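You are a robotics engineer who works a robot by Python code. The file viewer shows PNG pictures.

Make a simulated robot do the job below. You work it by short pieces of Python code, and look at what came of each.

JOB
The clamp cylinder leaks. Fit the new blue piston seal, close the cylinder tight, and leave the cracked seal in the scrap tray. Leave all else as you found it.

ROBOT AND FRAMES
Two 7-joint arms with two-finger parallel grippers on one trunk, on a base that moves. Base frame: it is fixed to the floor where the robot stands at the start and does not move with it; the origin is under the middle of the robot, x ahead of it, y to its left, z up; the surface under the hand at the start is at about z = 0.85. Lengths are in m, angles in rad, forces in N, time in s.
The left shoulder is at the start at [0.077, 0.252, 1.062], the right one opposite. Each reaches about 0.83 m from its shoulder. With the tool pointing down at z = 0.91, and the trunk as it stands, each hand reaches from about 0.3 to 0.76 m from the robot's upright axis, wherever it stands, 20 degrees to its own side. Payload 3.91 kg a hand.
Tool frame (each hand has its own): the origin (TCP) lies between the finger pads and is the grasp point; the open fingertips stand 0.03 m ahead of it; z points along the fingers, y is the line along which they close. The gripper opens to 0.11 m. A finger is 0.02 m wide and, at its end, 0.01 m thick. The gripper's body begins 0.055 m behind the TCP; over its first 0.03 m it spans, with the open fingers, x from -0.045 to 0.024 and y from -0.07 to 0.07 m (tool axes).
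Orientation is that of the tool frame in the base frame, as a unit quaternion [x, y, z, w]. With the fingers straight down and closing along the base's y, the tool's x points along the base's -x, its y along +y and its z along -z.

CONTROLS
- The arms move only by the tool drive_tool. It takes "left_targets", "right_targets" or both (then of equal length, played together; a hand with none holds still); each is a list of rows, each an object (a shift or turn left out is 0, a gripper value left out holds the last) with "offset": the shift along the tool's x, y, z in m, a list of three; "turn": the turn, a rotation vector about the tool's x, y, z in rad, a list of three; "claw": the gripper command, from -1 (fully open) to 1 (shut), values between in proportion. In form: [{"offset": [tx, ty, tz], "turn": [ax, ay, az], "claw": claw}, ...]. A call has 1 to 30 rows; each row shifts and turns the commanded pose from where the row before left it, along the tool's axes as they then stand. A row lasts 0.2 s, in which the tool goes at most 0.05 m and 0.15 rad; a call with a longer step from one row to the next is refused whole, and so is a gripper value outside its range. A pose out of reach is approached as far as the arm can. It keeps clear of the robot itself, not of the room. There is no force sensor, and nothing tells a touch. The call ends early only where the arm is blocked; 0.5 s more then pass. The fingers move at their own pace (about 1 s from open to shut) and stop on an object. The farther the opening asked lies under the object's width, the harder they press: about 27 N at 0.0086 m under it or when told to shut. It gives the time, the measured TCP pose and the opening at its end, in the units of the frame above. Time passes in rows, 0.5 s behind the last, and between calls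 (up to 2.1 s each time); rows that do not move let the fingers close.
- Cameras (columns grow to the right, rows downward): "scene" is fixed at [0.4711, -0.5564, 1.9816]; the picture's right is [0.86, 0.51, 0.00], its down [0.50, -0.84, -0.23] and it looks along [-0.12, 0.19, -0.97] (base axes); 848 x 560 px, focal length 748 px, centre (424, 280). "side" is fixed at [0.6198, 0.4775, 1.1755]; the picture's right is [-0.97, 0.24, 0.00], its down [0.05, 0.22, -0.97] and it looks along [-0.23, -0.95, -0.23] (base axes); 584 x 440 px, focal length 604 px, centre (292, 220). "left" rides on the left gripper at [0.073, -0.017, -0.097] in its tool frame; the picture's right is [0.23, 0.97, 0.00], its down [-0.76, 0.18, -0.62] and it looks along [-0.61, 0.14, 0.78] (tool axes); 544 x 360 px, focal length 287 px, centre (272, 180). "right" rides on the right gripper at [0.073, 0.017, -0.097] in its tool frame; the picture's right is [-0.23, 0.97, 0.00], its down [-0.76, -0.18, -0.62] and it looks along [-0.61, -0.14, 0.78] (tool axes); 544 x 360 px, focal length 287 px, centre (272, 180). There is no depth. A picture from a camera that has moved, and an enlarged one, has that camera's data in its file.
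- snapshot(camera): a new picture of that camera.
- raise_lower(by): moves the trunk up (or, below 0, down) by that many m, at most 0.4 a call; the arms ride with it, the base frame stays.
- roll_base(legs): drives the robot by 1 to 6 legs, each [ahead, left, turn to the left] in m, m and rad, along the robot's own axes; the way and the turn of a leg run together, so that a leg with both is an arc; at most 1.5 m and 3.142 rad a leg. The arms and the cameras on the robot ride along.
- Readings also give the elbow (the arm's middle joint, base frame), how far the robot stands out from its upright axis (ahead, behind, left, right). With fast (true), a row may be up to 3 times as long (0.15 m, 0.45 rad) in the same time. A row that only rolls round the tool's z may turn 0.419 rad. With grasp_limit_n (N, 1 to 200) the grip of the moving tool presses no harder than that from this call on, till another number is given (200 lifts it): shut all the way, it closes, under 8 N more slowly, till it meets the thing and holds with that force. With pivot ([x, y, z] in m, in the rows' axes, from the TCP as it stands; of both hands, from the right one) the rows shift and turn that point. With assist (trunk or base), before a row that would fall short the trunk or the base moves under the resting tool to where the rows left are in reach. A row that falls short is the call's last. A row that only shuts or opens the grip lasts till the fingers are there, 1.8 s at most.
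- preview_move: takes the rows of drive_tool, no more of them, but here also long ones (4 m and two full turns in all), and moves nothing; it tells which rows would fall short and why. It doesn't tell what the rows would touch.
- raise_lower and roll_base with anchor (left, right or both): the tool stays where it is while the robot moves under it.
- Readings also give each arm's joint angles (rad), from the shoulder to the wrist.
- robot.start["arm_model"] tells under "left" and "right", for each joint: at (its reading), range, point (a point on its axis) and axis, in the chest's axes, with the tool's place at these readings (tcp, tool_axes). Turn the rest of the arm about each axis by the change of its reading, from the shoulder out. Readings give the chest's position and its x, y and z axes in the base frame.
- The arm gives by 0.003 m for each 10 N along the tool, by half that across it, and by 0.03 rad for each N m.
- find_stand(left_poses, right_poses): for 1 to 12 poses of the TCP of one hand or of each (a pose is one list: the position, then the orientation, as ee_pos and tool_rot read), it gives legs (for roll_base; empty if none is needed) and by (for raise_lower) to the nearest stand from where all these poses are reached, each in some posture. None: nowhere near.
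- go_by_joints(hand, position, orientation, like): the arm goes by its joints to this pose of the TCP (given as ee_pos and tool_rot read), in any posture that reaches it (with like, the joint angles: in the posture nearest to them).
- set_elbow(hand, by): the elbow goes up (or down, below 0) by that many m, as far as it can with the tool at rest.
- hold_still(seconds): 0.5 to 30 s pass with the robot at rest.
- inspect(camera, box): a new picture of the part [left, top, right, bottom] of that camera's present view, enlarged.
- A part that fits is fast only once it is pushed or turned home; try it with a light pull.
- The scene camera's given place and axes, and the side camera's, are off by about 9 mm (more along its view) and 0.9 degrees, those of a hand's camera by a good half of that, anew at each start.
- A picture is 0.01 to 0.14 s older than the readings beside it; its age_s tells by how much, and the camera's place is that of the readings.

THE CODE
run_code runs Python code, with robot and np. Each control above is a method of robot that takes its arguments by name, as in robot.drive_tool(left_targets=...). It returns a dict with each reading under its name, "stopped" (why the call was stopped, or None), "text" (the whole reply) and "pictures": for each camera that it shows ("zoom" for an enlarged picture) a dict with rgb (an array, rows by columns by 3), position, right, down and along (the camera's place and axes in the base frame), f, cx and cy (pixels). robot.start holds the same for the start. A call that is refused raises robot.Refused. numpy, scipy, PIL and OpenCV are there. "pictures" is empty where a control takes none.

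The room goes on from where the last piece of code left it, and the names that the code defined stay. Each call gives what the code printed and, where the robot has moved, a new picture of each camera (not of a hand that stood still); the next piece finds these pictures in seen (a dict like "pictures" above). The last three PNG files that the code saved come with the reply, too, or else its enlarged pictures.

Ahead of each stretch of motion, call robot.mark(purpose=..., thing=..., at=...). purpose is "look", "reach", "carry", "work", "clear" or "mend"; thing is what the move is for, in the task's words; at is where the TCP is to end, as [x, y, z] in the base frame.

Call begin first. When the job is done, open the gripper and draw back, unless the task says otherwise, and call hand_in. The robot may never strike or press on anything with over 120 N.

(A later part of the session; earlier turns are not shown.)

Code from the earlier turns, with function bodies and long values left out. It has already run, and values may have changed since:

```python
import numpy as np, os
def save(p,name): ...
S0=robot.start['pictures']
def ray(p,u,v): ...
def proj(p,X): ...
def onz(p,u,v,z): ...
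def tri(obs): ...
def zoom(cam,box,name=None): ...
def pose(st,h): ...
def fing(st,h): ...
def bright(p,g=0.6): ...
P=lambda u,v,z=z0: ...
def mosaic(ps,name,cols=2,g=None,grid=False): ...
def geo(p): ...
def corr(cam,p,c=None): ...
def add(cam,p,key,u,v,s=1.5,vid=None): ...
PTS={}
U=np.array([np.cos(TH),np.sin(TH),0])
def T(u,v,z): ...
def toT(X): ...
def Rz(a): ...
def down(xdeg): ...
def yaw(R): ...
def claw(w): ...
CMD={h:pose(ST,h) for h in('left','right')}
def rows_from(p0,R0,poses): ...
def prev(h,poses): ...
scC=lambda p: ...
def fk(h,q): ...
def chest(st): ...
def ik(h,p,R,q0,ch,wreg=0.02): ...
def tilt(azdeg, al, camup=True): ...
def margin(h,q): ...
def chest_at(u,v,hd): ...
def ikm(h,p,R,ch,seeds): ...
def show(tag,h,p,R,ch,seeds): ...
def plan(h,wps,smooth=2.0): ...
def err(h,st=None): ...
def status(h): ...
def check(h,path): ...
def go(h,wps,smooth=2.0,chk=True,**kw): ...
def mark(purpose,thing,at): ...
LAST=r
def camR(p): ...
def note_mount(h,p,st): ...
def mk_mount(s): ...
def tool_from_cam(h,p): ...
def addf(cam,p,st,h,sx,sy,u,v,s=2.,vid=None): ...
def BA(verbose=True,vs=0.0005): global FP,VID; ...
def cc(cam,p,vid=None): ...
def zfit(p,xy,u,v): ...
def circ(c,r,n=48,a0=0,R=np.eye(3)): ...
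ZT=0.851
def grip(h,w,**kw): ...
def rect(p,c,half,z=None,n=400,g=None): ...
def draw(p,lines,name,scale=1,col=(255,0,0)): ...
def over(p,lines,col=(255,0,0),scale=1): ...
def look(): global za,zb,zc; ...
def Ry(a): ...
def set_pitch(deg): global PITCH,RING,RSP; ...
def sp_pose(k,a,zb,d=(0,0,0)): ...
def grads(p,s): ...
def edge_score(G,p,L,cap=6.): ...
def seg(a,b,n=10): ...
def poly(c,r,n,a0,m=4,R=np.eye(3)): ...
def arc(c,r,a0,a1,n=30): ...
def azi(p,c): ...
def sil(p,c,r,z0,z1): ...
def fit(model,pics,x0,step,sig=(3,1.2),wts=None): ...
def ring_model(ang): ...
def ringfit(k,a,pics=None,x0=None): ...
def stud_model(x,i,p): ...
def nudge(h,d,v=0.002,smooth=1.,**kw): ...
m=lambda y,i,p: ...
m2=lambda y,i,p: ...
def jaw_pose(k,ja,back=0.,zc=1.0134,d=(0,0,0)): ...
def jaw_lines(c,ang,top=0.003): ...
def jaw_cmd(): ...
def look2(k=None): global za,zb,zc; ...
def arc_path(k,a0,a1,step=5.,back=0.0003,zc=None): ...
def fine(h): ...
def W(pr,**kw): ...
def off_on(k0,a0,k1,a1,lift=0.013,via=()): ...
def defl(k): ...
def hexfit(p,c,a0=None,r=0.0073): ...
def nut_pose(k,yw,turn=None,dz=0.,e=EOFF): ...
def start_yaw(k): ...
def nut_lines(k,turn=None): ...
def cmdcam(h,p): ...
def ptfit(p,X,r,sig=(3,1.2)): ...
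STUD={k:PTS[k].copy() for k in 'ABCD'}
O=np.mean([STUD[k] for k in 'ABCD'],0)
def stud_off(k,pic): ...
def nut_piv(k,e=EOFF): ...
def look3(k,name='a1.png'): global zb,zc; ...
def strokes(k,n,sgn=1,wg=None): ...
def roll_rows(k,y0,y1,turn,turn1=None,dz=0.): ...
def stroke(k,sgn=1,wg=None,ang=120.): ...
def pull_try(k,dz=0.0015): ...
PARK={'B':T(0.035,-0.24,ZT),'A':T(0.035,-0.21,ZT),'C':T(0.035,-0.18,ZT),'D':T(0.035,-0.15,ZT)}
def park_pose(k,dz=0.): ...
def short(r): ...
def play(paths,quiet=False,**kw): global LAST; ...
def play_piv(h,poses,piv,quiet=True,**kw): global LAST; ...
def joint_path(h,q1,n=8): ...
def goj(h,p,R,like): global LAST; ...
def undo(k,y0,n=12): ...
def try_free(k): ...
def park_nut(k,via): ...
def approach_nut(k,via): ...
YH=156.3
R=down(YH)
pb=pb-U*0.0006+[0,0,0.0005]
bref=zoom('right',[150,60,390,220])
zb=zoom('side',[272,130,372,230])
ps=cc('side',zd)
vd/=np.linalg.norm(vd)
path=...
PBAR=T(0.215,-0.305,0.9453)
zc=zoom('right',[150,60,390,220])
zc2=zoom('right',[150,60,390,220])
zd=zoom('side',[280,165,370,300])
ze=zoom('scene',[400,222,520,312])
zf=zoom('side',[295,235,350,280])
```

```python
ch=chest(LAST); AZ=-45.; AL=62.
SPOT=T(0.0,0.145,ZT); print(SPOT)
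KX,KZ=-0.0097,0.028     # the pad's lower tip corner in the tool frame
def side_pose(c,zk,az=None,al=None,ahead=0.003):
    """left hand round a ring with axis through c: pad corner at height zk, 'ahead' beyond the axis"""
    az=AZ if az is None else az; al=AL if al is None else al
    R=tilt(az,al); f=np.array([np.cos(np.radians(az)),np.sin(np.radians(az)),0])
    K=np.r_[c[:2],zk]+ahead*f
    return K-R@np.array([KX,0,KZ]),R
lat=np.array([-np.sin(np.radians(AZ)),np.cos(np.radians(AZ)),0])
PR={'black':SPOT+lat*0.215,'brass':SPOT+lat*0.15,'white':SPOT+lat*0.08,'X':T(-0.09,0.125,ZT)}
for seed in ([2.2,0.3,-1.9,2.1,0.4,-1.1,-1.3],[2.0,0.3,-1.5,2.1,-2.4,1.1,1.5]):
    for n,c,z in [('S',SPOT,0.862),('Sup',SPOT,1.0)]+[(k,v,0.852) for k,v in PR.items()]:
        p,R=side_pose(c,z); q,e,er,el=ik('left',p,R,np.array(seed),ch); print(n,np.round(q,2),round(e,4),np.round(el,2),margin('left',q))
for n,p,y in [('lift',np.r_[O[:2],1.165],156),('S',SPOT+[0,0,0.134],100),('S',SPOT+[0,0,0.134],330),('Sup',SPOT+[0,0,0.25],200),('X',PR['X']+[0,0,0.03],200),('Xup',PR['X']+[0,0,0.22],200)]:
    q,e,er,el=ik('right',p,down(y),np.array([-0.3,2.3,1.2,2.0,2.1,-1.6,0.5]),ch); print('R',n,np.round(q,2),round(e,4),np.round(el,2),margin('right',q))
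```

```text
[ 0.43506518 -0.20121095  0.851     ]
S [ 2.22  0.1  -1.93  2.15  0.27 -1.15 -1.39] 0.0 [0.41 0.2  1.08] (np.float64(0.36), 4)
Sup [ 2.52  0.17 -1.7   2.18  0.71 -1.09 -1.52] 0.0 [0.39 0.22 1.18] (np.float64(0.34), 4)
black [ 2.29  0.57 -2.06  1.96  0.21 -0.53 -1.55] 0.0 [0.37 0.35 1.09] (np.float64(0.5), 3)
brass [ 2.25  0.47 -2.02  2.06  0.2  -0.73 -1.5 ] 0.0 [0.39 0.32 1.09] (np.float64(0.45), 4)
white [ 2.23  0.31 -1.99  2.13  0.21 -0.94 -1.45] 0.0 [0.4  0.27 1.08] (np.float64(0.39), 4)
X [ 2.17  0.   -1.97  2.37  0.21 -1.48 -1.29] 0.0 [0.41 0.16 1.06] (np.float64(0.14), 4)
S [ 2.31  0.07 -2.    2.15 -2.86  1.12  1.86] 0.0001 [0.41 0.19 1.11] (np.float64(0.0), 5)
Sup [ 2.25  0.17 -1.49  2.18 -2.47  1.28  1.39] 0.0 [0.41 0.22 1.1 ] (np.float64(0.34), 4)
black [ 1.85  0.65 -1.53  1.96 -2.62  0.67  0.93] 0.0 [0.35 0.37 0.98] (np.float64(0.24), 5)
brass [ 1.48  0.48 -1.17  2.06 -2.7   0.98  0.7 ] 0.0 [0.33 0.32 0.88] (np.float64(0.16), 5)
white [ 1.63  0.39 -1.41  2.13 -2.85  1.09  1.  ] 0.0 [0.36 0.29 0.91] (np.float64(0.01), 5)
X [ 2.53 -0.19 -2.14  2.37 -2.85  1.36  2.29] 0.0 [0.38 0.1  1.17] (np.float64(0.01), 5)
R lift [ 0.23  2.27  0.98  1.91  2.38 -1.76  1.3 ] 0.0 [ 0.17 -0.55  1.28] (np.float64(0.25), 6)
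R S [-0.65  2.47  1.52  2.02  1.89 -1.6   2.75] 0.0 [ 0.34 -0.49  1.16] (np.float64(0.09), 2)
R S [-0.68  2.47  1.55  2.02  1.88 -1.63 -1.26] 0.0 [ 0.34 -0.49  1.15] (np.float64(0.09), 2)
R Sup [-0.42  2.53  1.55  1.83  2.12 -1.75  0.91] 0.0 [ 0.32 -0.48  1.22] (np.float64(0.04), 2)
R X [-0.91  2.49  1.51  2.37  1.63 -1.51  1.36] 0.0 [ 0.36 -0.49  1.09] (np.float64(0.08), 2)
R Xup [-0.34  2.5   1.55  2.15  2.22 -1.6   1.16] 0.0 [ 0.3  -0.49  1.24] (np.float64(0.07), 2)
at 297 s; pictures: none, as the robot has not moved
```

```python
fdir=np.array([np.cos(np.radians(AZ)),np.sin(np.radians(AZ)),0])
pL,RL=side_pose(SPOT-0.07*fdir,0.897); 
qL,e,er,el=ik('left',pL,RL,np.array([2.25,0.2,-1.9,2.3,0.35,-1.2,-1.4]),ch); print(np.round(qL,2),e,el,pL)
q0=np.array(LAST['left_joint angles'])
for s in np.linspace(0,1,11):
    a,b,pts=fk('left',q0+(qL-q0)*s); P_=ch[0]+ch[1]@a; R=ch[1]@b
    print(np.round(P_,3),'z',np.round(R[:,2],2),'x',np.round(R[:,0],2),'wrist',np.round(P_-0.19*R[:,2],2),'cam',np.round(P_+R@[0.09,0,-0.115],2),'elb',np.round(ch[0]+ch[1]@pts[3],2))
```

```text
[ 2.28  0.2  -1.88  2.42  0.32 -1.31 -1.37] 5.016388690015035e-06 [0.40725652 0.23118961 1.09967174] [ 0.37342763 -0.1395734   0.9187098 ]
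[ 0.366 -0.076  1.16 ] z [-0.  0. -1.] x [-1. -0.  0.] wrist [ 0.37 -0.08  1.35] cam [ 0.28 -0.08  1.28] elb [0.38 0.2  1.21]
[ 0.327 -0.124  1.13 ] z [-0.19 -0.2  -0.96] x [-0.98  0.07  0.18] wrist [ 0.36 -0.09  1.31] cam [ 0.26 -0.09  1.26] elb [0.38 0.2  1.2 ]
[ 0.285 -0.163  1.114] z [-0.39 -0.38 -0.84] x [-0.92  0.11  0.38] wrist [ 0.36 -0.09  1.27] cam [ 0.25 -0.11  1.24] elb [0.39 0.2  1.19]
[ 0.251 -0.196  1.111] z [-0.54 -0.53 -0.65] x [-0.81  0.13  0.57] wrist [ 0.35 -0.09  1.23] cam [ 0.24 -0.12  1.24] elb [0.39 0.21 1.18]
[ 0.233 -0.223  1.114] z [-0.59 -0.68 -0.43] x [-0.67  0.12  0.73] wrist [ 0.34 -0.09  1.2 ] cam [ 0.24 -0.13  1.23] elb [0.39 0.21 1.17]
[ 0.235 -0.245  1.114] z [-0.53 -0.82 -0.23] x [-0.5   0.08  0.86] wrist [ 0.33 -0.09  1.16] cam [ 0.25 -0.14  1.22] elb [0.4  0.21 1.16]
[ 0.255 -0.259  1.103] z [-0.35 -0.93 -0.1 ] x [-0.31  0.02  0.95] wrist [ 0.32 -0.08  1.12] cam [ 0.27 -0.15  1.2 ] elb [0.4  0.22 1.14]
[ 0.288 -0.259  1.075] z [-0.1  -0.99 -0.07] x [-0.12 -0.06  0.99] wrist [ 0.31 -0.07  1.09] cam [ 0.29 -0.15  1.17] elb [0.4  0.22 1.13]
[ 0.325 -0.242  1.029] z [ 0.17 -0.97 -0.15] x [ 0.05 -0.14  0.99] wrist [ 0.29 -0.06  1.06] cam [ 0.31 -0.14  1.14] elb [0.4  0.22 1.12]
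[ 0.355 -0.202  0.973] z [ 0.43 -0.85 -0.3 ] x [ 0.2  -0.23  0.95] wrist [ 0.27 -0.04  1.03] cam [ 0.32 -0.12  1.09] elb [0.41 0.23 1.11]
[ 0.373 -0.14   0.919] z [ 0.62 -0.62 -0.47] x [ 0.33 -0.33  0.88] wrist [ 0.25 -0.02  1.01] cam [ 0.33 -0.1   1.05] elb [0.41 0.23 1.1 ]
at 297 s; pictures: none, as the robot has not moved
```

```python
pL,RL=side_pose(SPOT+lat*0.10-0.04*fdir,0.93)
qL,e,er,el=ik('left',pL,RL,np.array([2.3,0.45,-1.9,2.1,0.3,-0.9,-1.45]),ch); print(np.round(qL,2),e,el,pL)
for s in np.linspace(0,1,11):
    a,b,pts=fk('left',q0+(qL-q0)*s); P_=ch[0]+ch[1]@a; R=ch[1]@b
    print(np.round(P_,3),'z',np.round(R[:,2],2),'x',np.round(R[:,0],2),'wrist',np.round(P_-0.19*R[:,2],2),'cam',np.round(P_+R@[0.09,0,-0.115],2),'elb',np.round(ch[0]+ch[1]@pts[3],2))
zt=zoom('scene',[170,0,620,297]); pz=cc('scene',zt)
print([np.round(onz(cc('scene',S0['scene']),u,v,z),3) for u,v,z in [(405,100,1.13),(462,0,1.13),(405,100,1.2),(462,0,1.2)]])
print(tri([(cc('scene',S0['scene']),392,100),(cc('side',S0['side']),470,120)]))
```

```text
[ 2.42  0.48 -1.92  2.3   0.42 -0.91 -1.52] 1.369759496107121e-06 [0.37664102 0.31979399 1.13837108] [ 0.46535151 -0.09007593  0.9517098 ]
[ 0.366 -0.076  1.16 ] z [-0.  0. -1.] x [-1. -0.  0.] wrist [ 0.37 -0.08  1.35] cam [ 0.28 -0.08  1.28] elb [0.38 0.2  1.21]
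[ 0.336 -0.109  1.136] z [-0.18 -0.18 -0.97] x [-0.98  0.05  0.17] wrist [ 0.37 -0.08  1.32] cam [ 0.27 -0.08  1.26] elb [0.38 0.21 1.2 ]
[ 0.306 -0.139  1.123] z [-0.36 -0.35 -0.87] x [-0.93  0.08  0.35] wrist [ 0.37 -0.07  1.29] cam [ 0.26 -0.09  1.25] elb [0.38 0.22 1.2 ]
[ 0.284 -0.165  1.121] z [-0.49 -0.51 -0.71] x [-0.85  0.08  0.53] wrist [ 0.38 -0.07  1.26] cam [ 0.26 -0.1   1.25] elb [0.38 0.23 1.19]
[ 0.277 -0.187  1.125] z [-0.54 -0.67 -0.51] x [-0.73  0.06  0.68] wrist [ 0.38 -0.06  1.22] cam [ 0.27 -0.1   1.25] elb [0.38 0.25 1.18]
[ 0.288 -0.205  1.127] z [-0.48 -0.81 -0.33] x [-0.58  0.02  0.81] wrist [ 0.38 -0.05  1.19] cam [ 0.29 -0.11  1.24] elb [0.38 0.26 1.18]
[ 0.317 -0.214  1.121] z [-0.32 -0.93 -0.19] x [-0.42 -0.04  0.91] wrist [ 0.38 -0.04  1.16] cam [ 0.32 -0.11  1.22] elb [0.38 0.27 1.17]
[ 0.358 -0.212  1.101] z [-0.09 -0.99 -0.13] x [-0.24 -0.11  0.97] wrist [ 0.37 -0.02  1.13] cam [ 0.35 -0.11  1.2 ] elb [0.38 0.28 1.16]
[ 0.403 -0.191  1.063] z [ 0.19 -0.97 -0.17] x [-0.05 -0.18  0.98] wrist [ 0.37 -0.01  1.1 ] cam [ 0.38 -0.1   1.17] elb [0.38 0.29 1.15]
[ 0.442 -0.151  1.01 ] z [ 0.44 -0.85 -0.3 ] x [ 0.14 -0.26  0.95] wrist [0.36 0.01 1.07] cam [ 0.4  -0.08  1.13] elb [0.38 0.31 1.15]
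[ 0.465 -0.09   0.952] z [ 0.62 -0.62 -0.47] x [ 0.33 -0.33  0.88] wrist [0.35 0.03 1.04] cam [ 0.42 -0.05  1.09] elb [0.38 0.32 1.14]
[array([ 0.227, -0.216,  1.13 ]), array([ 0.219, -0.062,  1.13 ]), array([ 0.247, -0.244,  1.2  ]), array([ 0.24 , -0.103,  1.2  ])]
(array([ 0.21360725, -0.22207857,  1.12138784]), [np.float64(0.0033), np.float64(0.0033)])
at 297 s; pictures: 352_zoom.png
```

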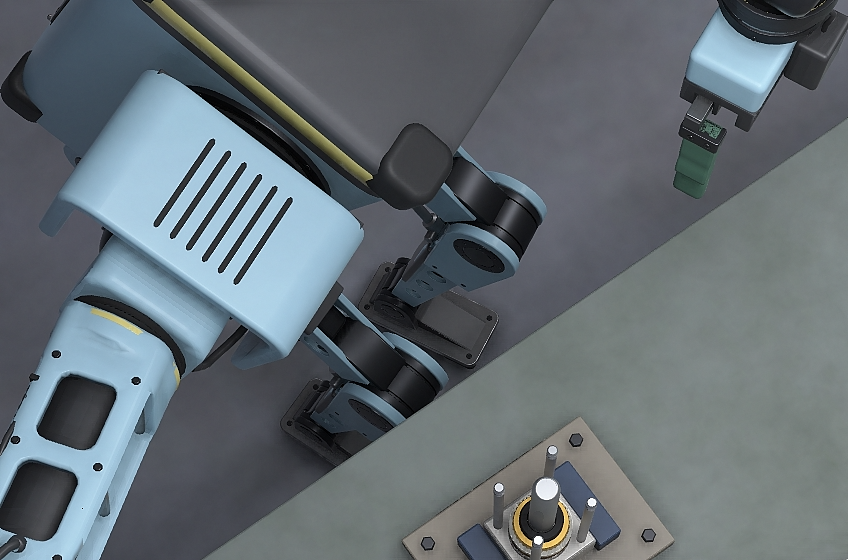

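```python
def hand_pts(p,R,w):
    L=[[sx*0.01,sy*(w/2+0.012),z] for sx in(1,-1) for sy in(1,-1) for z in(0.03,-0.04)]+[[x,sy*0.07,z] for x in(0.024,-0.024) for sy in(1,-1) for z in(-0.055,-0.105)]+[[-0.045,0,-0.06],[-0.045,0,-0.1],[0.1,0,-0.117],[0.085,0,-0.099]]
    return p+np.array(L)@R.T
for l,f,z in [(0.16,0.0,0.94),(0.2,0.0,0.94),(0.2,0.02,0.95)]:
    pL,RL=side_pose(SPOT+lat*l+f*fdir,z)
    qL,e,er,el=ik('left',pL,RL,np.array([2.3,0.5,-1.9,2.0,0.3,-0.7,-1.5]),ch); print(np.round(qL,2),e,el,pL,toT(pL))
    out=[]
    for s in np.linspace(0,1,11):
        a,b,pts=fk('left',q0+(qL-q0)*s); H=hand_pts(ch[0]+ch[1]@a,ch[1]@b,0.11); out.append((round(H[:,0].min(),3),round(H[:,1].min(),2)))
    print([(float(a),float(b)) for a,b in out])
```

```text
[ 2.48  0.51 -1.99  2.1   0.5  -0.66 -1.61] 5.696140573098544e-08 [0.36798021 0.32958276 1.15315689] [ 0.53606219 -0.07593379  0.9617098 ] [0.04158193 0.30045323 0.9617098 ]
[(0.266, -0.15), (0.265, -0.18), (0.267, -0.2), (0.267, -0.23), (0.254, -0.25), (0.26, -0.26), (0.289, -0.26), (0.338, -0.24), (0.369, -0.22), (0.394, -0.2), (0.413, -0.15)]
[ 2.52  0.56 -2.05  2.04  0.51 -0.53 -1.65] 8.630045892556596e-08 [0.3574959  0.34600028 1.15944504] [ 0.56434646 -0.04764952  0.9617098 ] [0.0559818  0.33777137 0.9617098 ]
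[(0.266, -0.15), (0.268, -0.17), (0.274, -0.2), (0.279, -0.22), (0.269, -0.24), (0.279, -0.25), (0.31, -0.24), (0.36, -0.22), (0.394, -0.2), (0.421, -0.17), (0.441, -0.12)]
[ 2.55  0.5  -2.06  1.97  0.56 -0.5  -1.65] 1.053573491617729e-07 [0.36257472 0.32858167 1.16994767] [ 0.57848859 -0.06179166  0.9717098 ] [0.07464087 0.33057143 0.9717098 ]
[(0.266, -0.15), (0.268, -0.17), (0.274, -0.2), (0.278, -0.22), (0.268, -0.24), (0.279, -0.26), (0.312, -0.25), (0.365, -0.23), (0.401, -0.21), (0.432, -0.18), (0.455, -0.13)]
at 297 s; pictures: none, as the robot has not moved
```

```python
pL,RL=side_pose(SPOT+lat*0.2,0.94)
qL,e,er,el=ik('left',pL,RL,np.array([2.3,0.5,-1.9,2.0,0.3,-0.7,-1.5]),ch)
mark('reach','black ring',side_pose(SPOT,0.885)[0])
r=goj('left',pL,RL,qL); print(r['text'])
```

```text
left t=301.5 p [0.5653, -0.0479, 0.9611] yaw 315.0 open 0.1101 err mm [ 1.  -0.3 -0.6] deg [ 0.   -0.01  0.01] q [2.513, 0.557, -2.058, 2.033, 0.497, -0.532, -1.639]
time_s: 301.5
left_ee_pos: [0.5653, -0.0479, 0.9611]
left_tool_rot: [0.792, -0.328, 0.476, 0.197]
left_opening: 0.1101
left_joint angles: [2.513, 0.557, -2.058, 2.033, 0.497, -0.532, -1.639]
left_elbow: [0.3568, 0.3466, 1.1605]
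right_ee_pos: [0.4489, -0.6992, 0.9449]
right_tool_rot: [0.206, 0.979, 0.0, 0.0]
right_opening: 0.0676
right_joint angles: [0.08, 1.85, 0.386, 1.323, 1.834, -1.525, 0.279]
right_elbow: [0.1495, -0.6295, 1.1425]
trunk travel left (down, up): [-0.325, 0.189]
robot x, y, heading: [-0.0032, -0.0619, 0.001]
stands out: [0.632, 0.311, 0.479, 0.7]
chest position: [0.0605, -0.0604, 1.0725]
chest axes: [[0.8463, 0.0, -0.5328], [0.0001, 1.0, 0.0], [0.5328, 0.0, 0.8463]]
at 302 s; pictures: scene, left, side
```

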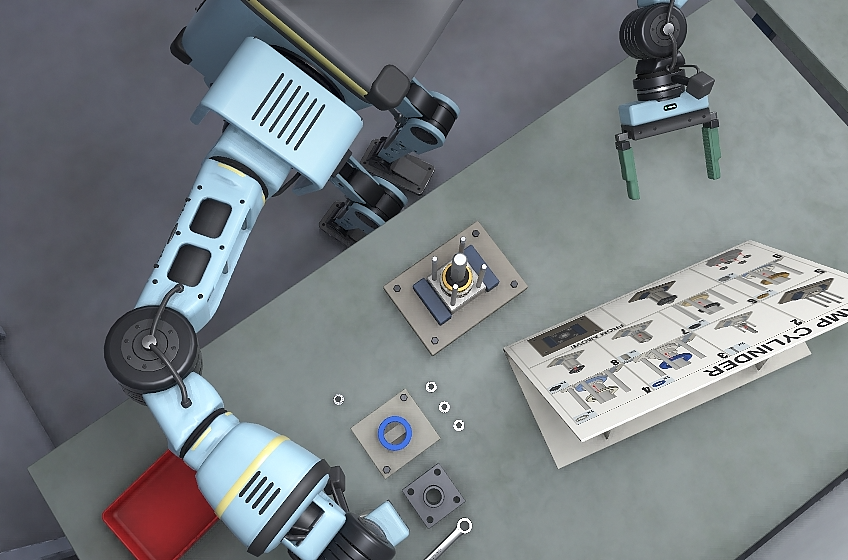

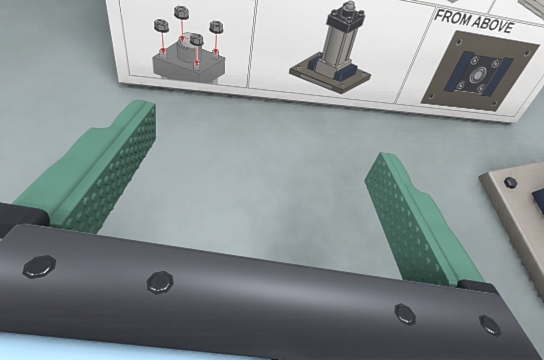

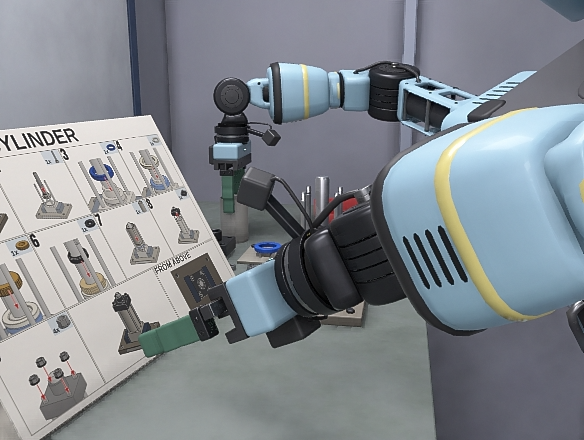

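```python
ST6=LAST; w6a=zoom('left',[454,150,544,210]); w6b=zoom('left',[454,85,544,145]); w6c=zoom('left',[85,45,175,105])
def go2(wl,wr,smooth=1.5,chk=True,**kw):
    pl,pr=plan('left',wl,smooth),plan('right',wr,smooth)
    if chk:
        n=max(len(pl),len(pr)); a=pl+[pl[-1]]*(n-len(pl)); b=pr+[pr[-1]]*(n-len(pr)); st=max(1,int(np.ceil(n/30)))
        r=robot.preview_move(left_targets=rows_from(*CMD['left'],[x[:2] for x in a[st-1::st]]),right_targets=rows_from(*CMD['right'],[x[:2] for x in b[st-1::st]]))
        if 'fall short' in r['text']: print(r['text']); raise RuntimeError('reach')
    return play({'left':pl,'right':pr},**kw)
prod=np.r_[O[:2],1.034]; R=down(YH)
pw,Rw=side_pose(SPOT-0.065*fdir,0.897)
mark('reach','piston rod',prod)
r=go2([dict(p=pw+[0,0,0.015],R=Rw,w=0.052,v=0.025),dict(p=pw,v=0.01)],
      [dict(p=PBAR+[0,0,0.045],v=0.03),dict(p=T(0.11,-0.15,1.07),w=0.04),dict(p=prod+[0,0,0.05],w=0.03),dict(p=prod,v=0.014)])
zb=zoom('side',[272,150,372,225]); zc=zoom('right',[190,90,370,210]); mosaic([w6a,w6b,w6c,zb,zc],'a1.png',cols=3); print(fine('right'))
```

```text
left t=305.0 p [0.3777, -0.1437, 0.919] yaw 314.8 open 0.0519 err mm [ 0.7 -0.6  0.3] deg [ 0.06 -0.04 -0.08] q [2.321, 0.185, -1.913, 2.403, 0.325, -1.285, -1.332]
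right t=305.0 p [0.3747, -0.3355, 1.034] yaw 156.1 open 0.0299 err mm [-1.6 -1.7  0. ] deg [-0.16 -0.2  -0.2 ] q [0.262, 2.258, 0.632, 2.217, 2.231, -1.361, 1.316]
a1.png cell 584 440
(array([-1.1, -1.1, -0.2]), array([-0.13, -0.2 , -0.19]))
at 305 s; pictures: scene, right, left, side, a1.png
```

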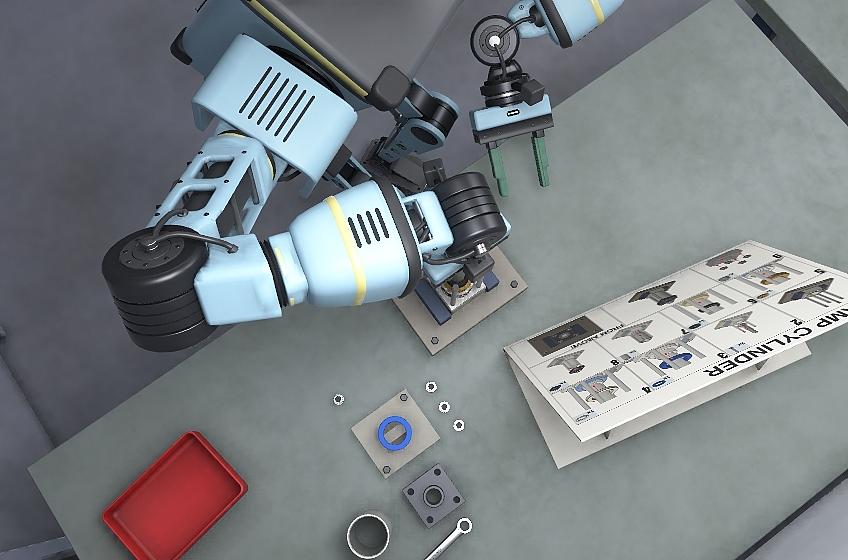

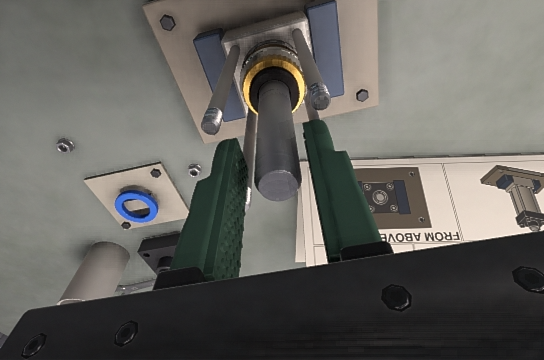

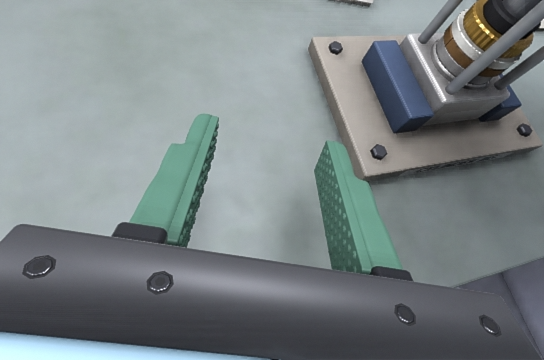

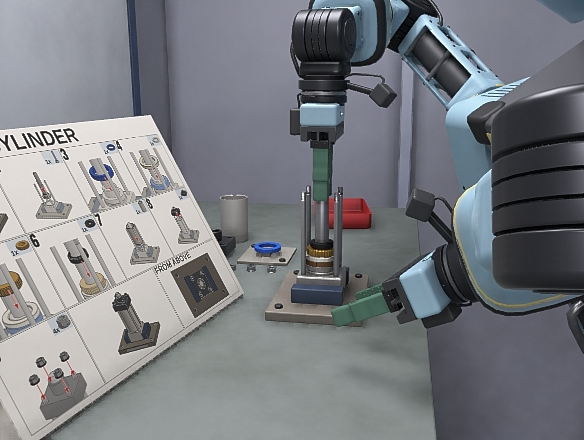

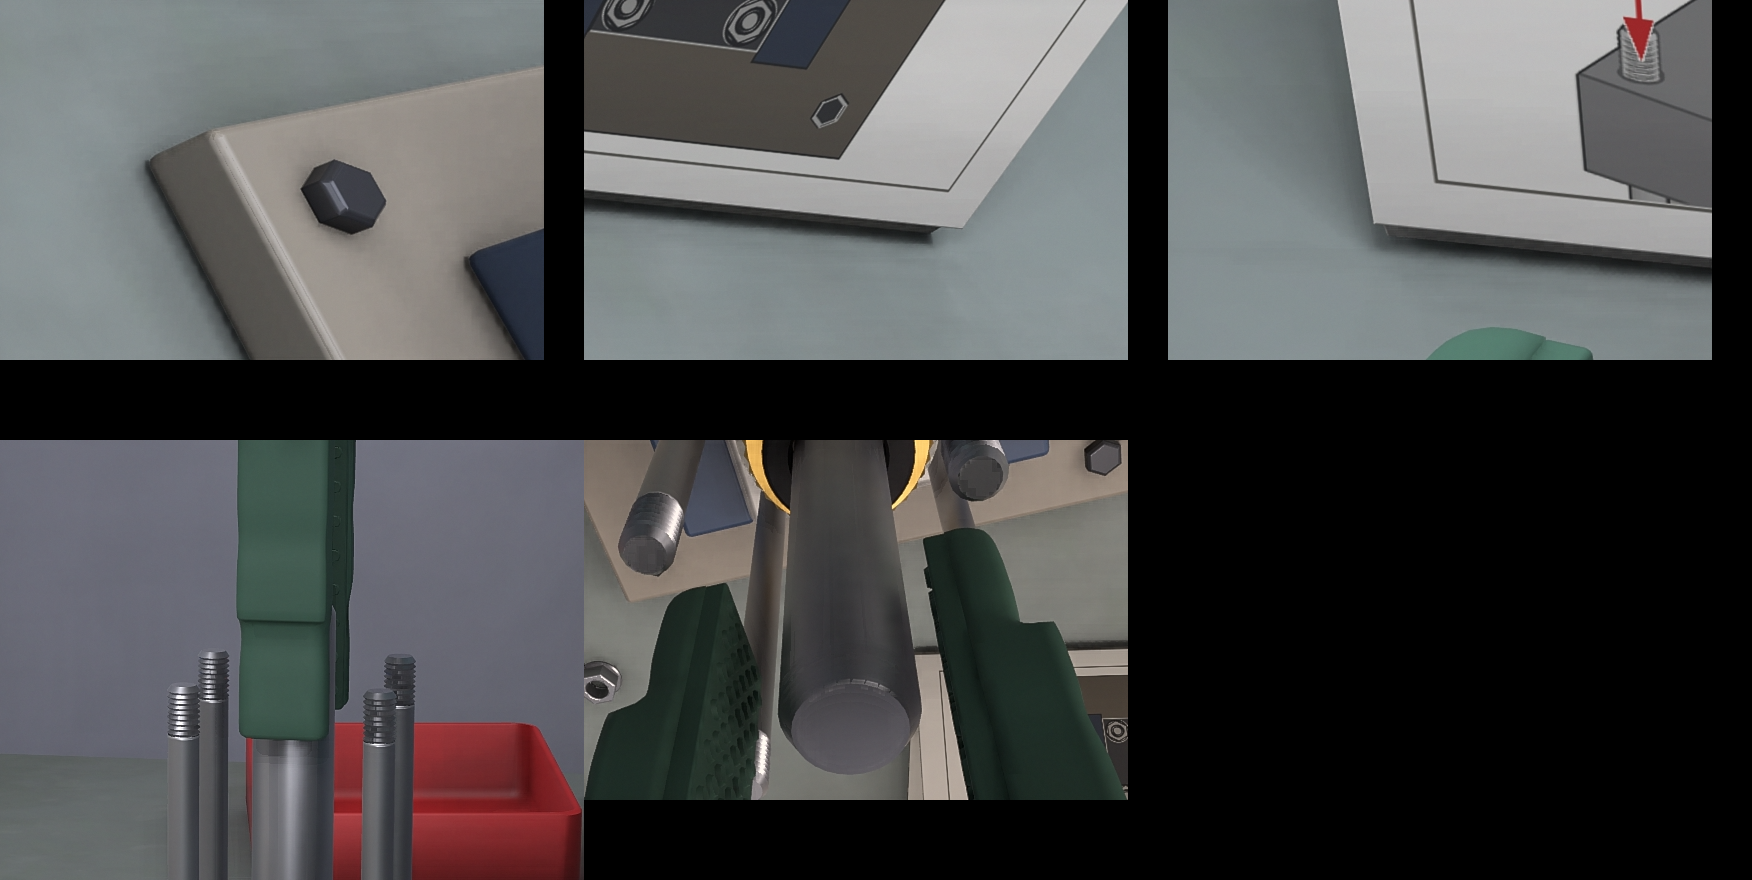

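```python
add('left',w6a,'bC',358,194,vid='l6'); add('left',w6b,'c1',949-584,191,vid='l6'); add('left',w6c,'c4',1435-1168,182,vid='l6')
ST7=LAST; w7a=zoom('left',[295,20,385,80]); w7b=zoom('left',[310,120,400,180]); w7c=zoom('left',[454,105,544,165]); w7d=zoom('left',[390,135,544,200]); w7e=zoom('left',[170,95,260,155]); s7=zoom('side',[320,270,417,343])
mosaic([w7a,w7b,w7c,bright(w7d,0.6),w7e,s7],'a1.png',cols=3)
```

```text
a1.png cell 584 440
at 305 s; pictures: a1.png
```

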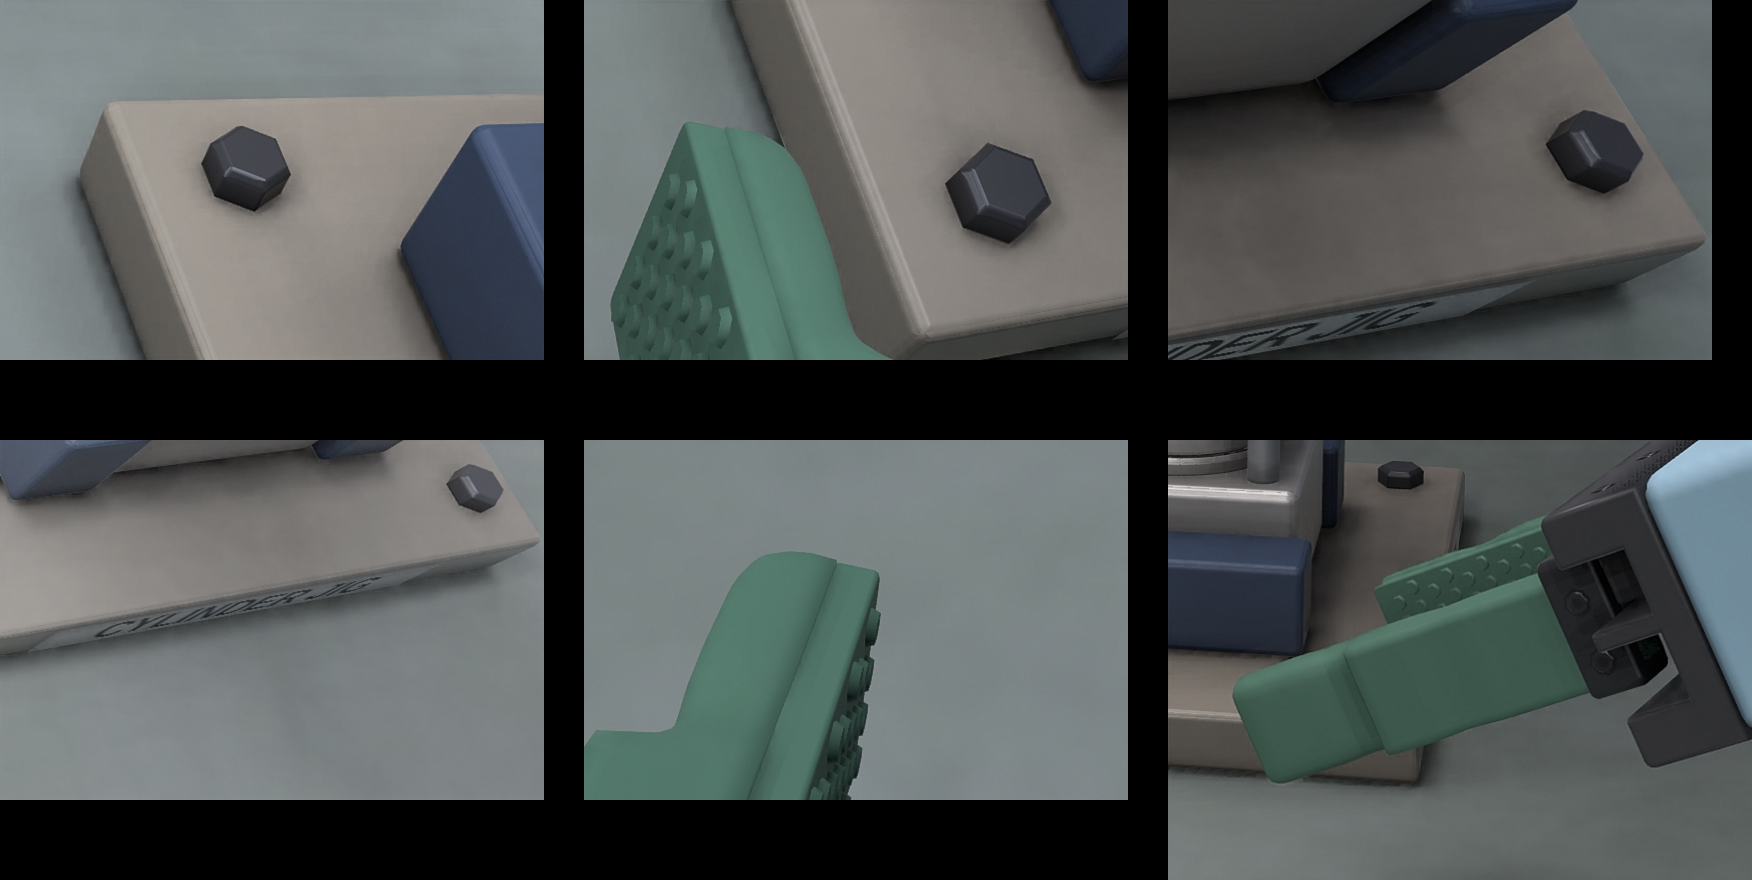

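```python
add('left',w7a,'bC',251,156,vid='l7'); add('left',w7b,'bD',422,181,vid='l7'); add('left',w7c,'bA',443,145,2.,vid='l7')
addf('left',w7b,ST7,'left',1,1,102,121); addf('left',w7b,ST7,'left',-1,1,25,305); addf('left',w7e,ST7,'left',1,-1,297,130)
BA(vs=0.0007)
for k in 'ABCD': print(k,np.round((PTS[k]-STUD[k])*1000,2))
prod=prod+[0.0008,0.0008,0]
r=play({'right':[(prod,R),(prod,R,1.0)]}); RODG=(prod.copy(),R.copy()); rref=zoom('right',[190,30,370,210])
mark('carry','piston rod',SPOT+[0,0,0.132])
r=go('right',[dict(p=prod+[0,0,0.006],v=0.003),dict(p=prod+[0,0,0.03],v=0.008)],smooth=1.)
zb=zoom('side',[280,200,370,290]); zc=zoom('right',[190,30,370,210]); mosaic([zb,zc,rref],'a1.png',cols=3); print(fine('right'))
```

```text
scene [-7.  -6.9 11.6 -6.7 -0.5  6.4] [2.1 2.  1.2 2.1 2.2 1.6]
side [-2.3  2.1  0.8 -0.3  1.2  5.2] [0.8 1.1 1.8 1.  0.9 1.6]
right [ 6.1  2.  16.3 -1.5 -2.7  5.1] [1.7 1.6 1.  0.3 0.5 0.6]
left [-2.2 -0.1 -6.3  1.3 -2.4 -0.2] [1.7 1.4 1.1 0.2 0.6 0.6]
FP [0.00970348 0.02829732 0.00079313] [6.16950150e-05 6.86691167e-04 8.82060856e-05]
A [ 0.3457 -0.3454  1.0171] [0.3 0.4 0.7]
B [ 0.3881 -0.3644  1.0171] [0.3 0.4 0.7]
C [ 0.4072 -0.3221  1.0171] [0.3 0.4 0.7]
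D [ 0.3647 -0.303   1.0171] [0.3 0.4 0.7]
bA [ 0.3009 -0.3816  0.8687] [0.4 0.4 0.7]
bB [ 0.3909 -0.4214  0.8687] [0.3 0.4 0.7]
bC [ 0.4513 -0.2859  0.8687] [0.4 0.4 0.7]
bD [ 0.3619 -0.246   0.8687] [0.4 0.5 0.7]
c1 [ 0.492  -0.3722  0.8623] [0.4 0.4 0.7]
c2 [ 0.5982 -0.4498  1.0894] [0.5 0.7 0.8]
c3 [ 0.639  -0.491   0.8544] [0.8 0.6 1.2]
c4 [ 0.729  -0.0474  0.8623] [0.8 0.5 0.7]
ring [ 0.5594 -0.6274  0.8597] [0.5 0.6 0.8]
rod [ 0.3763 -0.3339  1.0348] [0.3 0.4 0.7]
s1 [ 0.3932 -0.5165  0.861 ] [0.4 0.4 0.7]
s2 [ 0.4248 -0.6181  0.861 ] [0.4 0.5 0.7]
seal [ 0.4089 -0.5673  0.8726] [0.4 0.5 0.9]
l0 [ 0.1  0.3  0.6  0.4 -0.4 -0.1]
l1 [-0.1  0.7 -0.   0.9 -0.1 -0.3]
l6 [-0.4 -0.4  0.3  0.2  0.2  1.4]
l7 [ 0.3 -0.3 -0.4  0.2 -0.4  0.2]
r0 [-0.3  0.6 -0.5  0.6  0.9 -0.6]
r1 [ 0.2 -0.2 -0.1 -0.3 -0.5  0.4]
r2 [-0.2 -0.7  0.4 -0.5  0.4 -0.5]
r3 [ 0.3  0.3  0.1  1.  -0.3  0.1]
r4 [-0.1  0.1 -0.4 -0.3  1.   0.6]
r5 [-0.   0.2  0.1  0.2 -0.  -0.2]
rms 0.5492948642863886
  big right seal r0 [0. 2.]
  big side f None [-1.8  0.6]
  big right bB r2 [-1.   2.1]
A [ 0.07  0.04 -0.85]
B [ 0.08  0.03 -0.84]
C [ 0.11  0.03 -0.84]
D [ 0.11  0.09 -0.85]
right t=305.7 p [0.3774, -0.334, 1.0332] yaw 156.1 open 0.0195 err mm [ 0.3 -1.  -0.8] deg [-0.16 -0.2  -0.2 ] q [0.257, 2.265, 0.635, 2.211, 2.231, -1.358, 1.314]
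right t=307.2 p [0.3785, -0.3336, 1.0649] yaw 156.1 open 0.0195 err mm [ 1.4 -0.6  0.9] deg [-0.16 -0.2  -0.2 ] q [0.295, 2.283, 0.667, 2.15, 2.295, -1.428, 1.281]
a1.png cell 584 440
(array([ 1. , -0.4,  0.8]), array([-0.13, -0.16, -0.23]))
at 307 s; pictures: scene, right, side, a1.png
```

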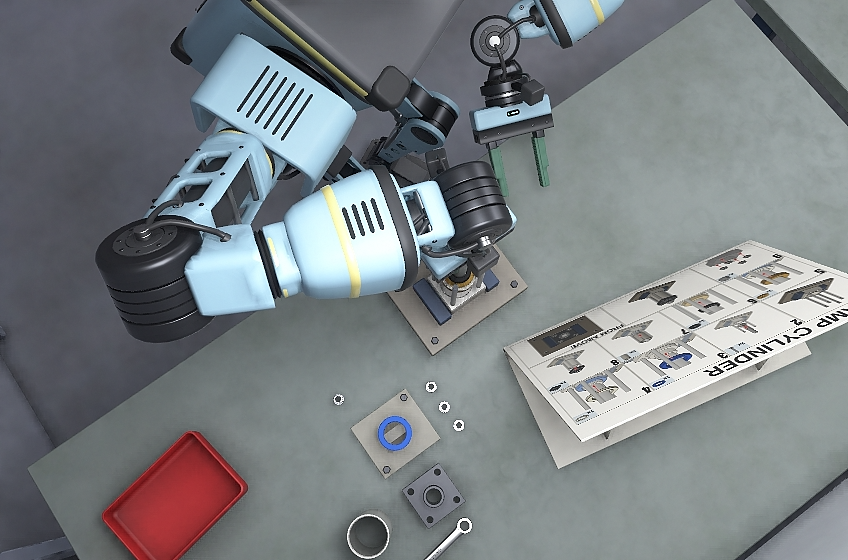

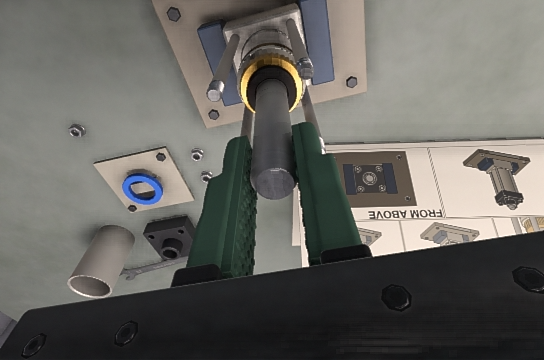

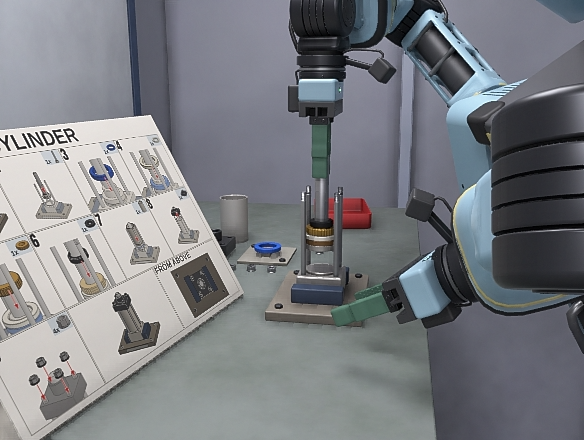

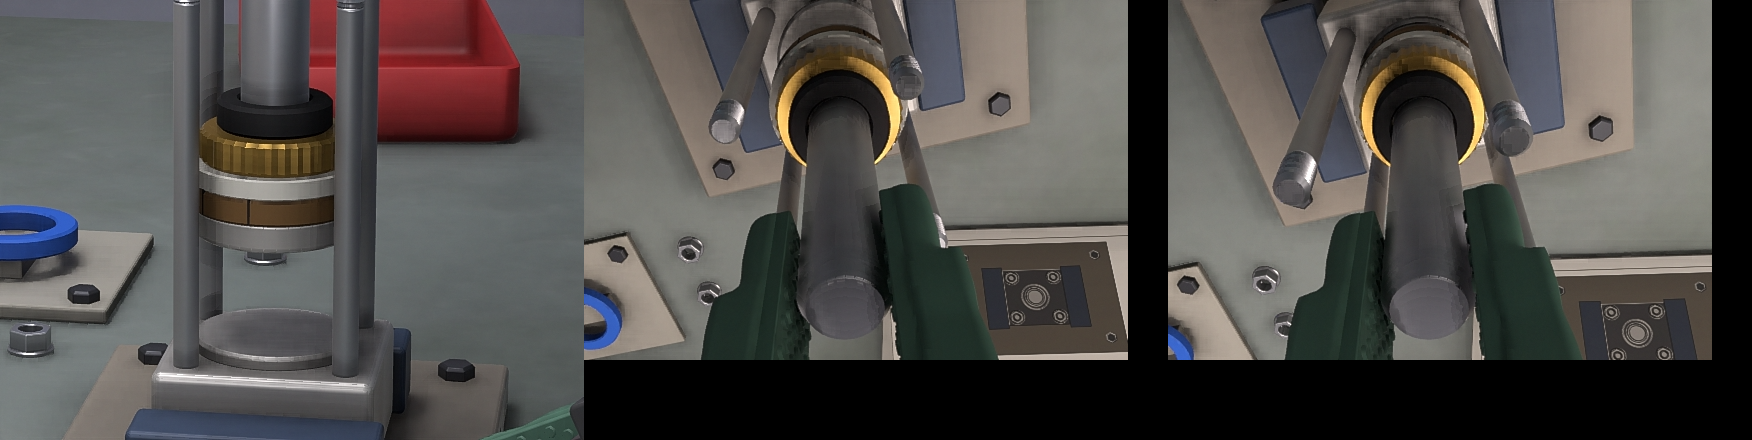

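```python
print('nut B in that view',proj(cc('side',zb),PARK['B']+[0,0,0.004]))
STUD={k:PTS[k].copy() for k in 'ABCD'}; O=np.mean([STUD[k] for k in 'ABCD'],0); ZS=O[2]; ZH=1.0072; TIP=0.0288; ZT=0.8502; KZ=0.0283
for k in PARK: PARK[k][2]=ZT
SPOT[2]=ZT; PROD=SPOT+[0,0,0.1328]
r=go('right',[dict(p=prod+[0,0,0.11],v=0.018),dict(p=prod+[0,0,0.138],v=0.02),dict(p=T(0,0.075,1.168),v=0.025),dict(p=PROD+[-0.006,-0.012,0.10],v=0.03),dict(p=PROD+[0,0,0.03],v=0.03),dict(p=PROD+[0,0,0.005],v=0.01),dict(p=PROD,v=0.0025)],smooth=1.5)
zb=zoom('side',[240,275,337,348]); zl=zoom('left',[180,0,390,140]); zc=zoom('right',[190,30,370,210]); mosaic([zb,zl,zc],'a1.png',cols=3); print(fine('right'))
```

```text
nut B in that view [263.69261067 250.0624069 ]
right t=311.5 p [0.4362, -0.2005, 0.9838] yaw 156.1 open 0.0195 err mm [1.1 0.7 0.8] deg [-0.16 -0.2  -0.2 ] q [-0.34, 2.539, 1.138, 2.023, 2.051, -1.337, 1.66]
a1.png cell 584 440
(array([1.2, 0.4, 0.6]), array([-0.15, -0.24, -0.24]))
at 312 s; pictures: scene, right, side, a1.png
```

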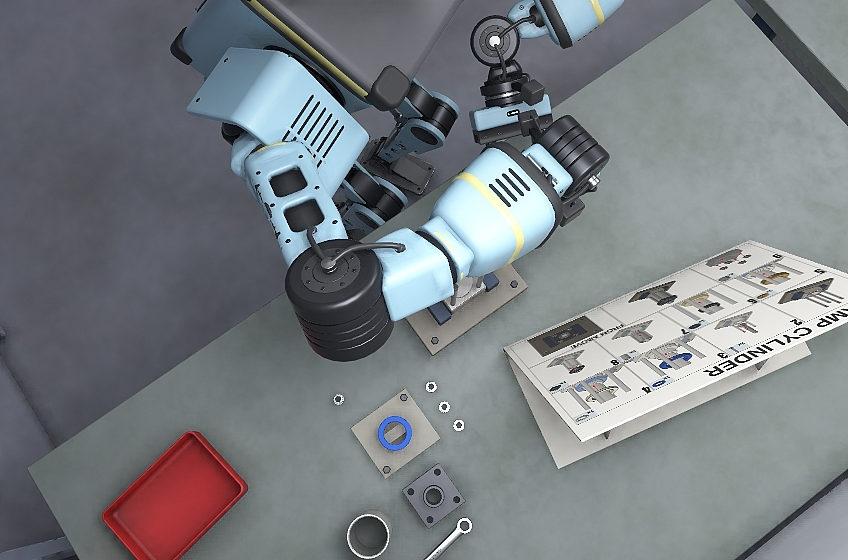

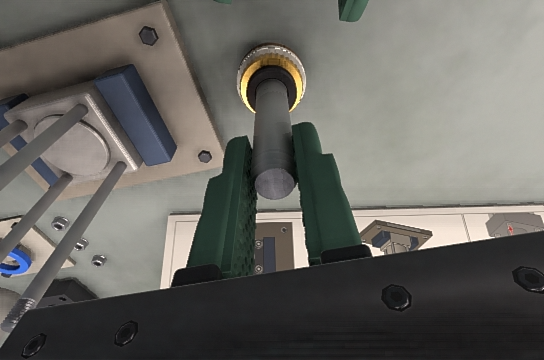

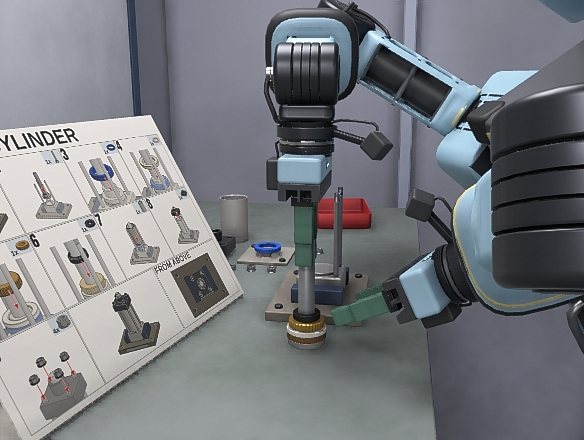

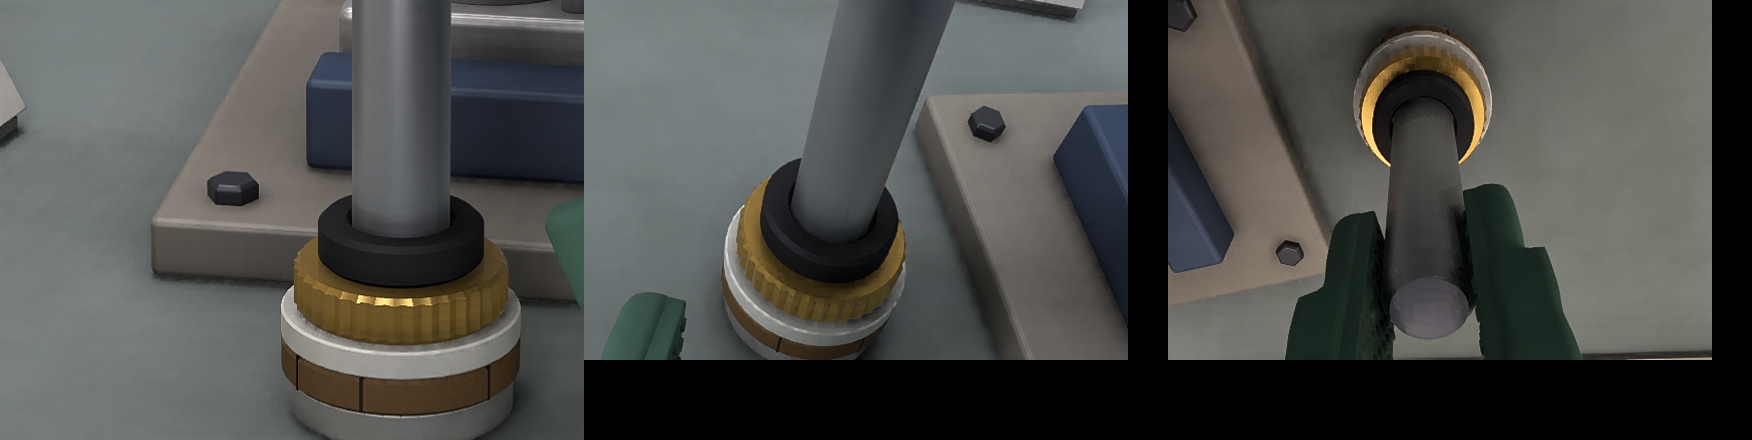

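```python
DIM={'flange':(0.023,0.0,0.008),'seal':(0.0247,0.008,0.0157),'white':(0.0247,0.0157,0.0217),'brass':(0.022,0.0217,0.032),'black':(0.017,0.032,0.040),'rod':(0.01,0.040,0.129)}
def cyl_lines(p,c,r,z0,z1,top=True,bot=True,span=1.25):
    c=np.array(c)*[1,1,0]; a=azi(p,c); L=sil(p,c,r,z0+0.0006,z1-0.0006)
    if bot: L.append(arc(c+[0,0,z0],r,a-span,a+span))
    if top: L.append(arc(c+[0,0,z1],r,a-span,a+span))
    return L
def stack_model(parts):
    def m(x,i,p):
        L=[]
        for n in parts:
            r,z0,z1=DIM[n]
            L+=cyl_lines(p,x,r,x[2]+z0,x[2]+(z1 if n!='rod' else 0.08),top=n in('white','seal'),bot=n!='rod')
        return L
    return m
zb=zoom('side',[262,285,352,353]); zl=zoom('left',[195,20,350,160])
pics=[cc('side',zb),cc('left',zl)]; m=stack_model(['flange','seal','white','brass','black','rod'])
x=fit(m,pics,SPOT,[0.0007]*3); print(x,(x-SPOT)*1000); RODX=x.copy()
mosaic([over(p,m(x,i,p),scale=1.6) for i,p in enumerate(pics)],'a1.png',g=0.8)
```

```text
[ 0.43488422 -0.20060829  0.85127028] [-0.18095641  0.6026607   1.07027628]
a1.png cell 934 704
at 312 s; pictures: a1.png
```

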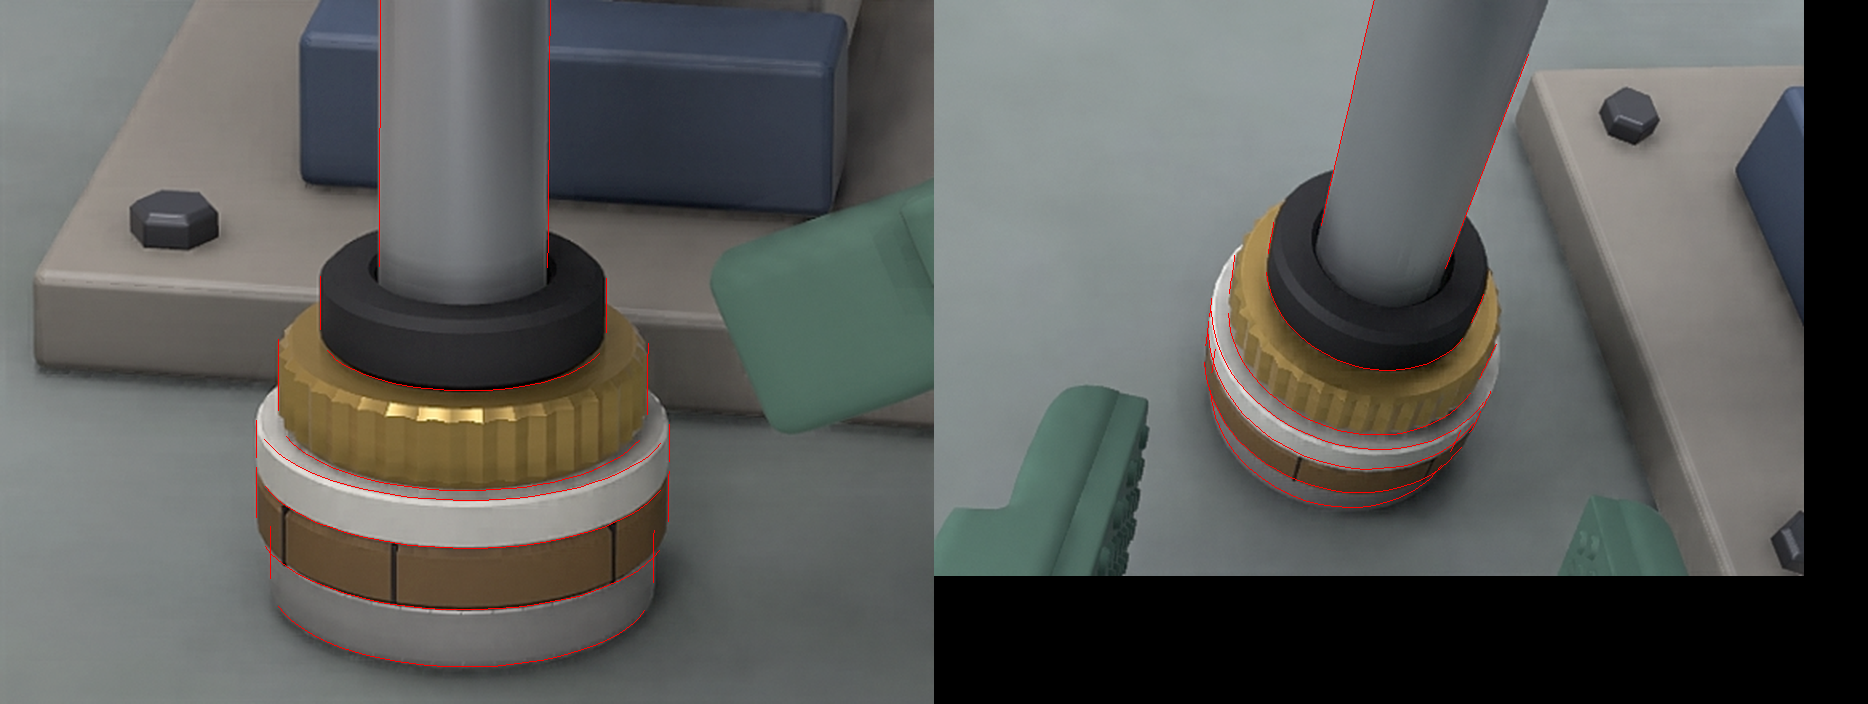

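```python
AL=64.; SP=np.r_[RODX[:2],ZT]
pk,Rk=side_pose(SP,ZT+0.0342,ahead=0.002)
PROD=PROD-[0,0,0.0014]
mark('reach','black ring',pk)
r=go2([dict(p=pk-0.025*fdir+[0,0,0.005],R=Rk,w=0.046,v=0.015),dict(p=pk,v=0.008)],[dict(p=PROD,v=0.001)])
def pad_lines(h,w=None):
    t,R=CMD[h]; w=LAST[h+'_opening'] if w is None else w; L=[]
    for s in(1,-1): L.append([t+R@np.array(q) for q in [(0.0097,s*w/2,0.0),(0.0097,s*w/2,KZ),(-0.0097,s*w/2,KZ),(-0.0097,s*w/2,0.0)]])
    return L
def lookL(parts=('flange','seal','white','brass','black','rod'),c=None,name='a1.png',dz=0.):
    global zb,zl
    c=SP if c is None else c
    u,v=proj(cc('side',S0['side']),c+[0,0,0.022+dz]); zb=zoom('side',[u-42,v-32,u+48,v+36]); zl=zoom('left',[190,80,350,200])
    m=stack_model(parts); ps=cc('side',zb); pl=cmdcam('left',zl)
    mosaic([over(bright(ps,0.8),pad_lines('left'),scale=1.5),over(bright(pl,0.8),m(c,1,pl),scale=1.5)],name)
lookL(); print(fine('left'))
```

```text
left t=313.6 p [0.4203, -0.189, 0.9053] yaw 314.7 open 0.0457 err mm [-1.  -2.  -0.2] deg [ 0.18 -0.09  0.09] q [2.276, 0.108, -1.923, 2.182, 0.281, -1.162, -1.36]
right t=313.6 p [0.4361, -0.2007, 0.9838] yaw 156.1 open 0.0195 err mm [1.  0.5 2.2] deg [-0.16 -0.2  -0.2 ] q [-0.354, 2.532, 1.155, 2.023, 2.042, -1.349, 1.665]
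a1.png cell 876 660
(array([ 0.1, -1.3, -0.1]), array([0.17, 0.  , 0.04]))
at 314 s; pictures: scene, left, side, a1.png
```

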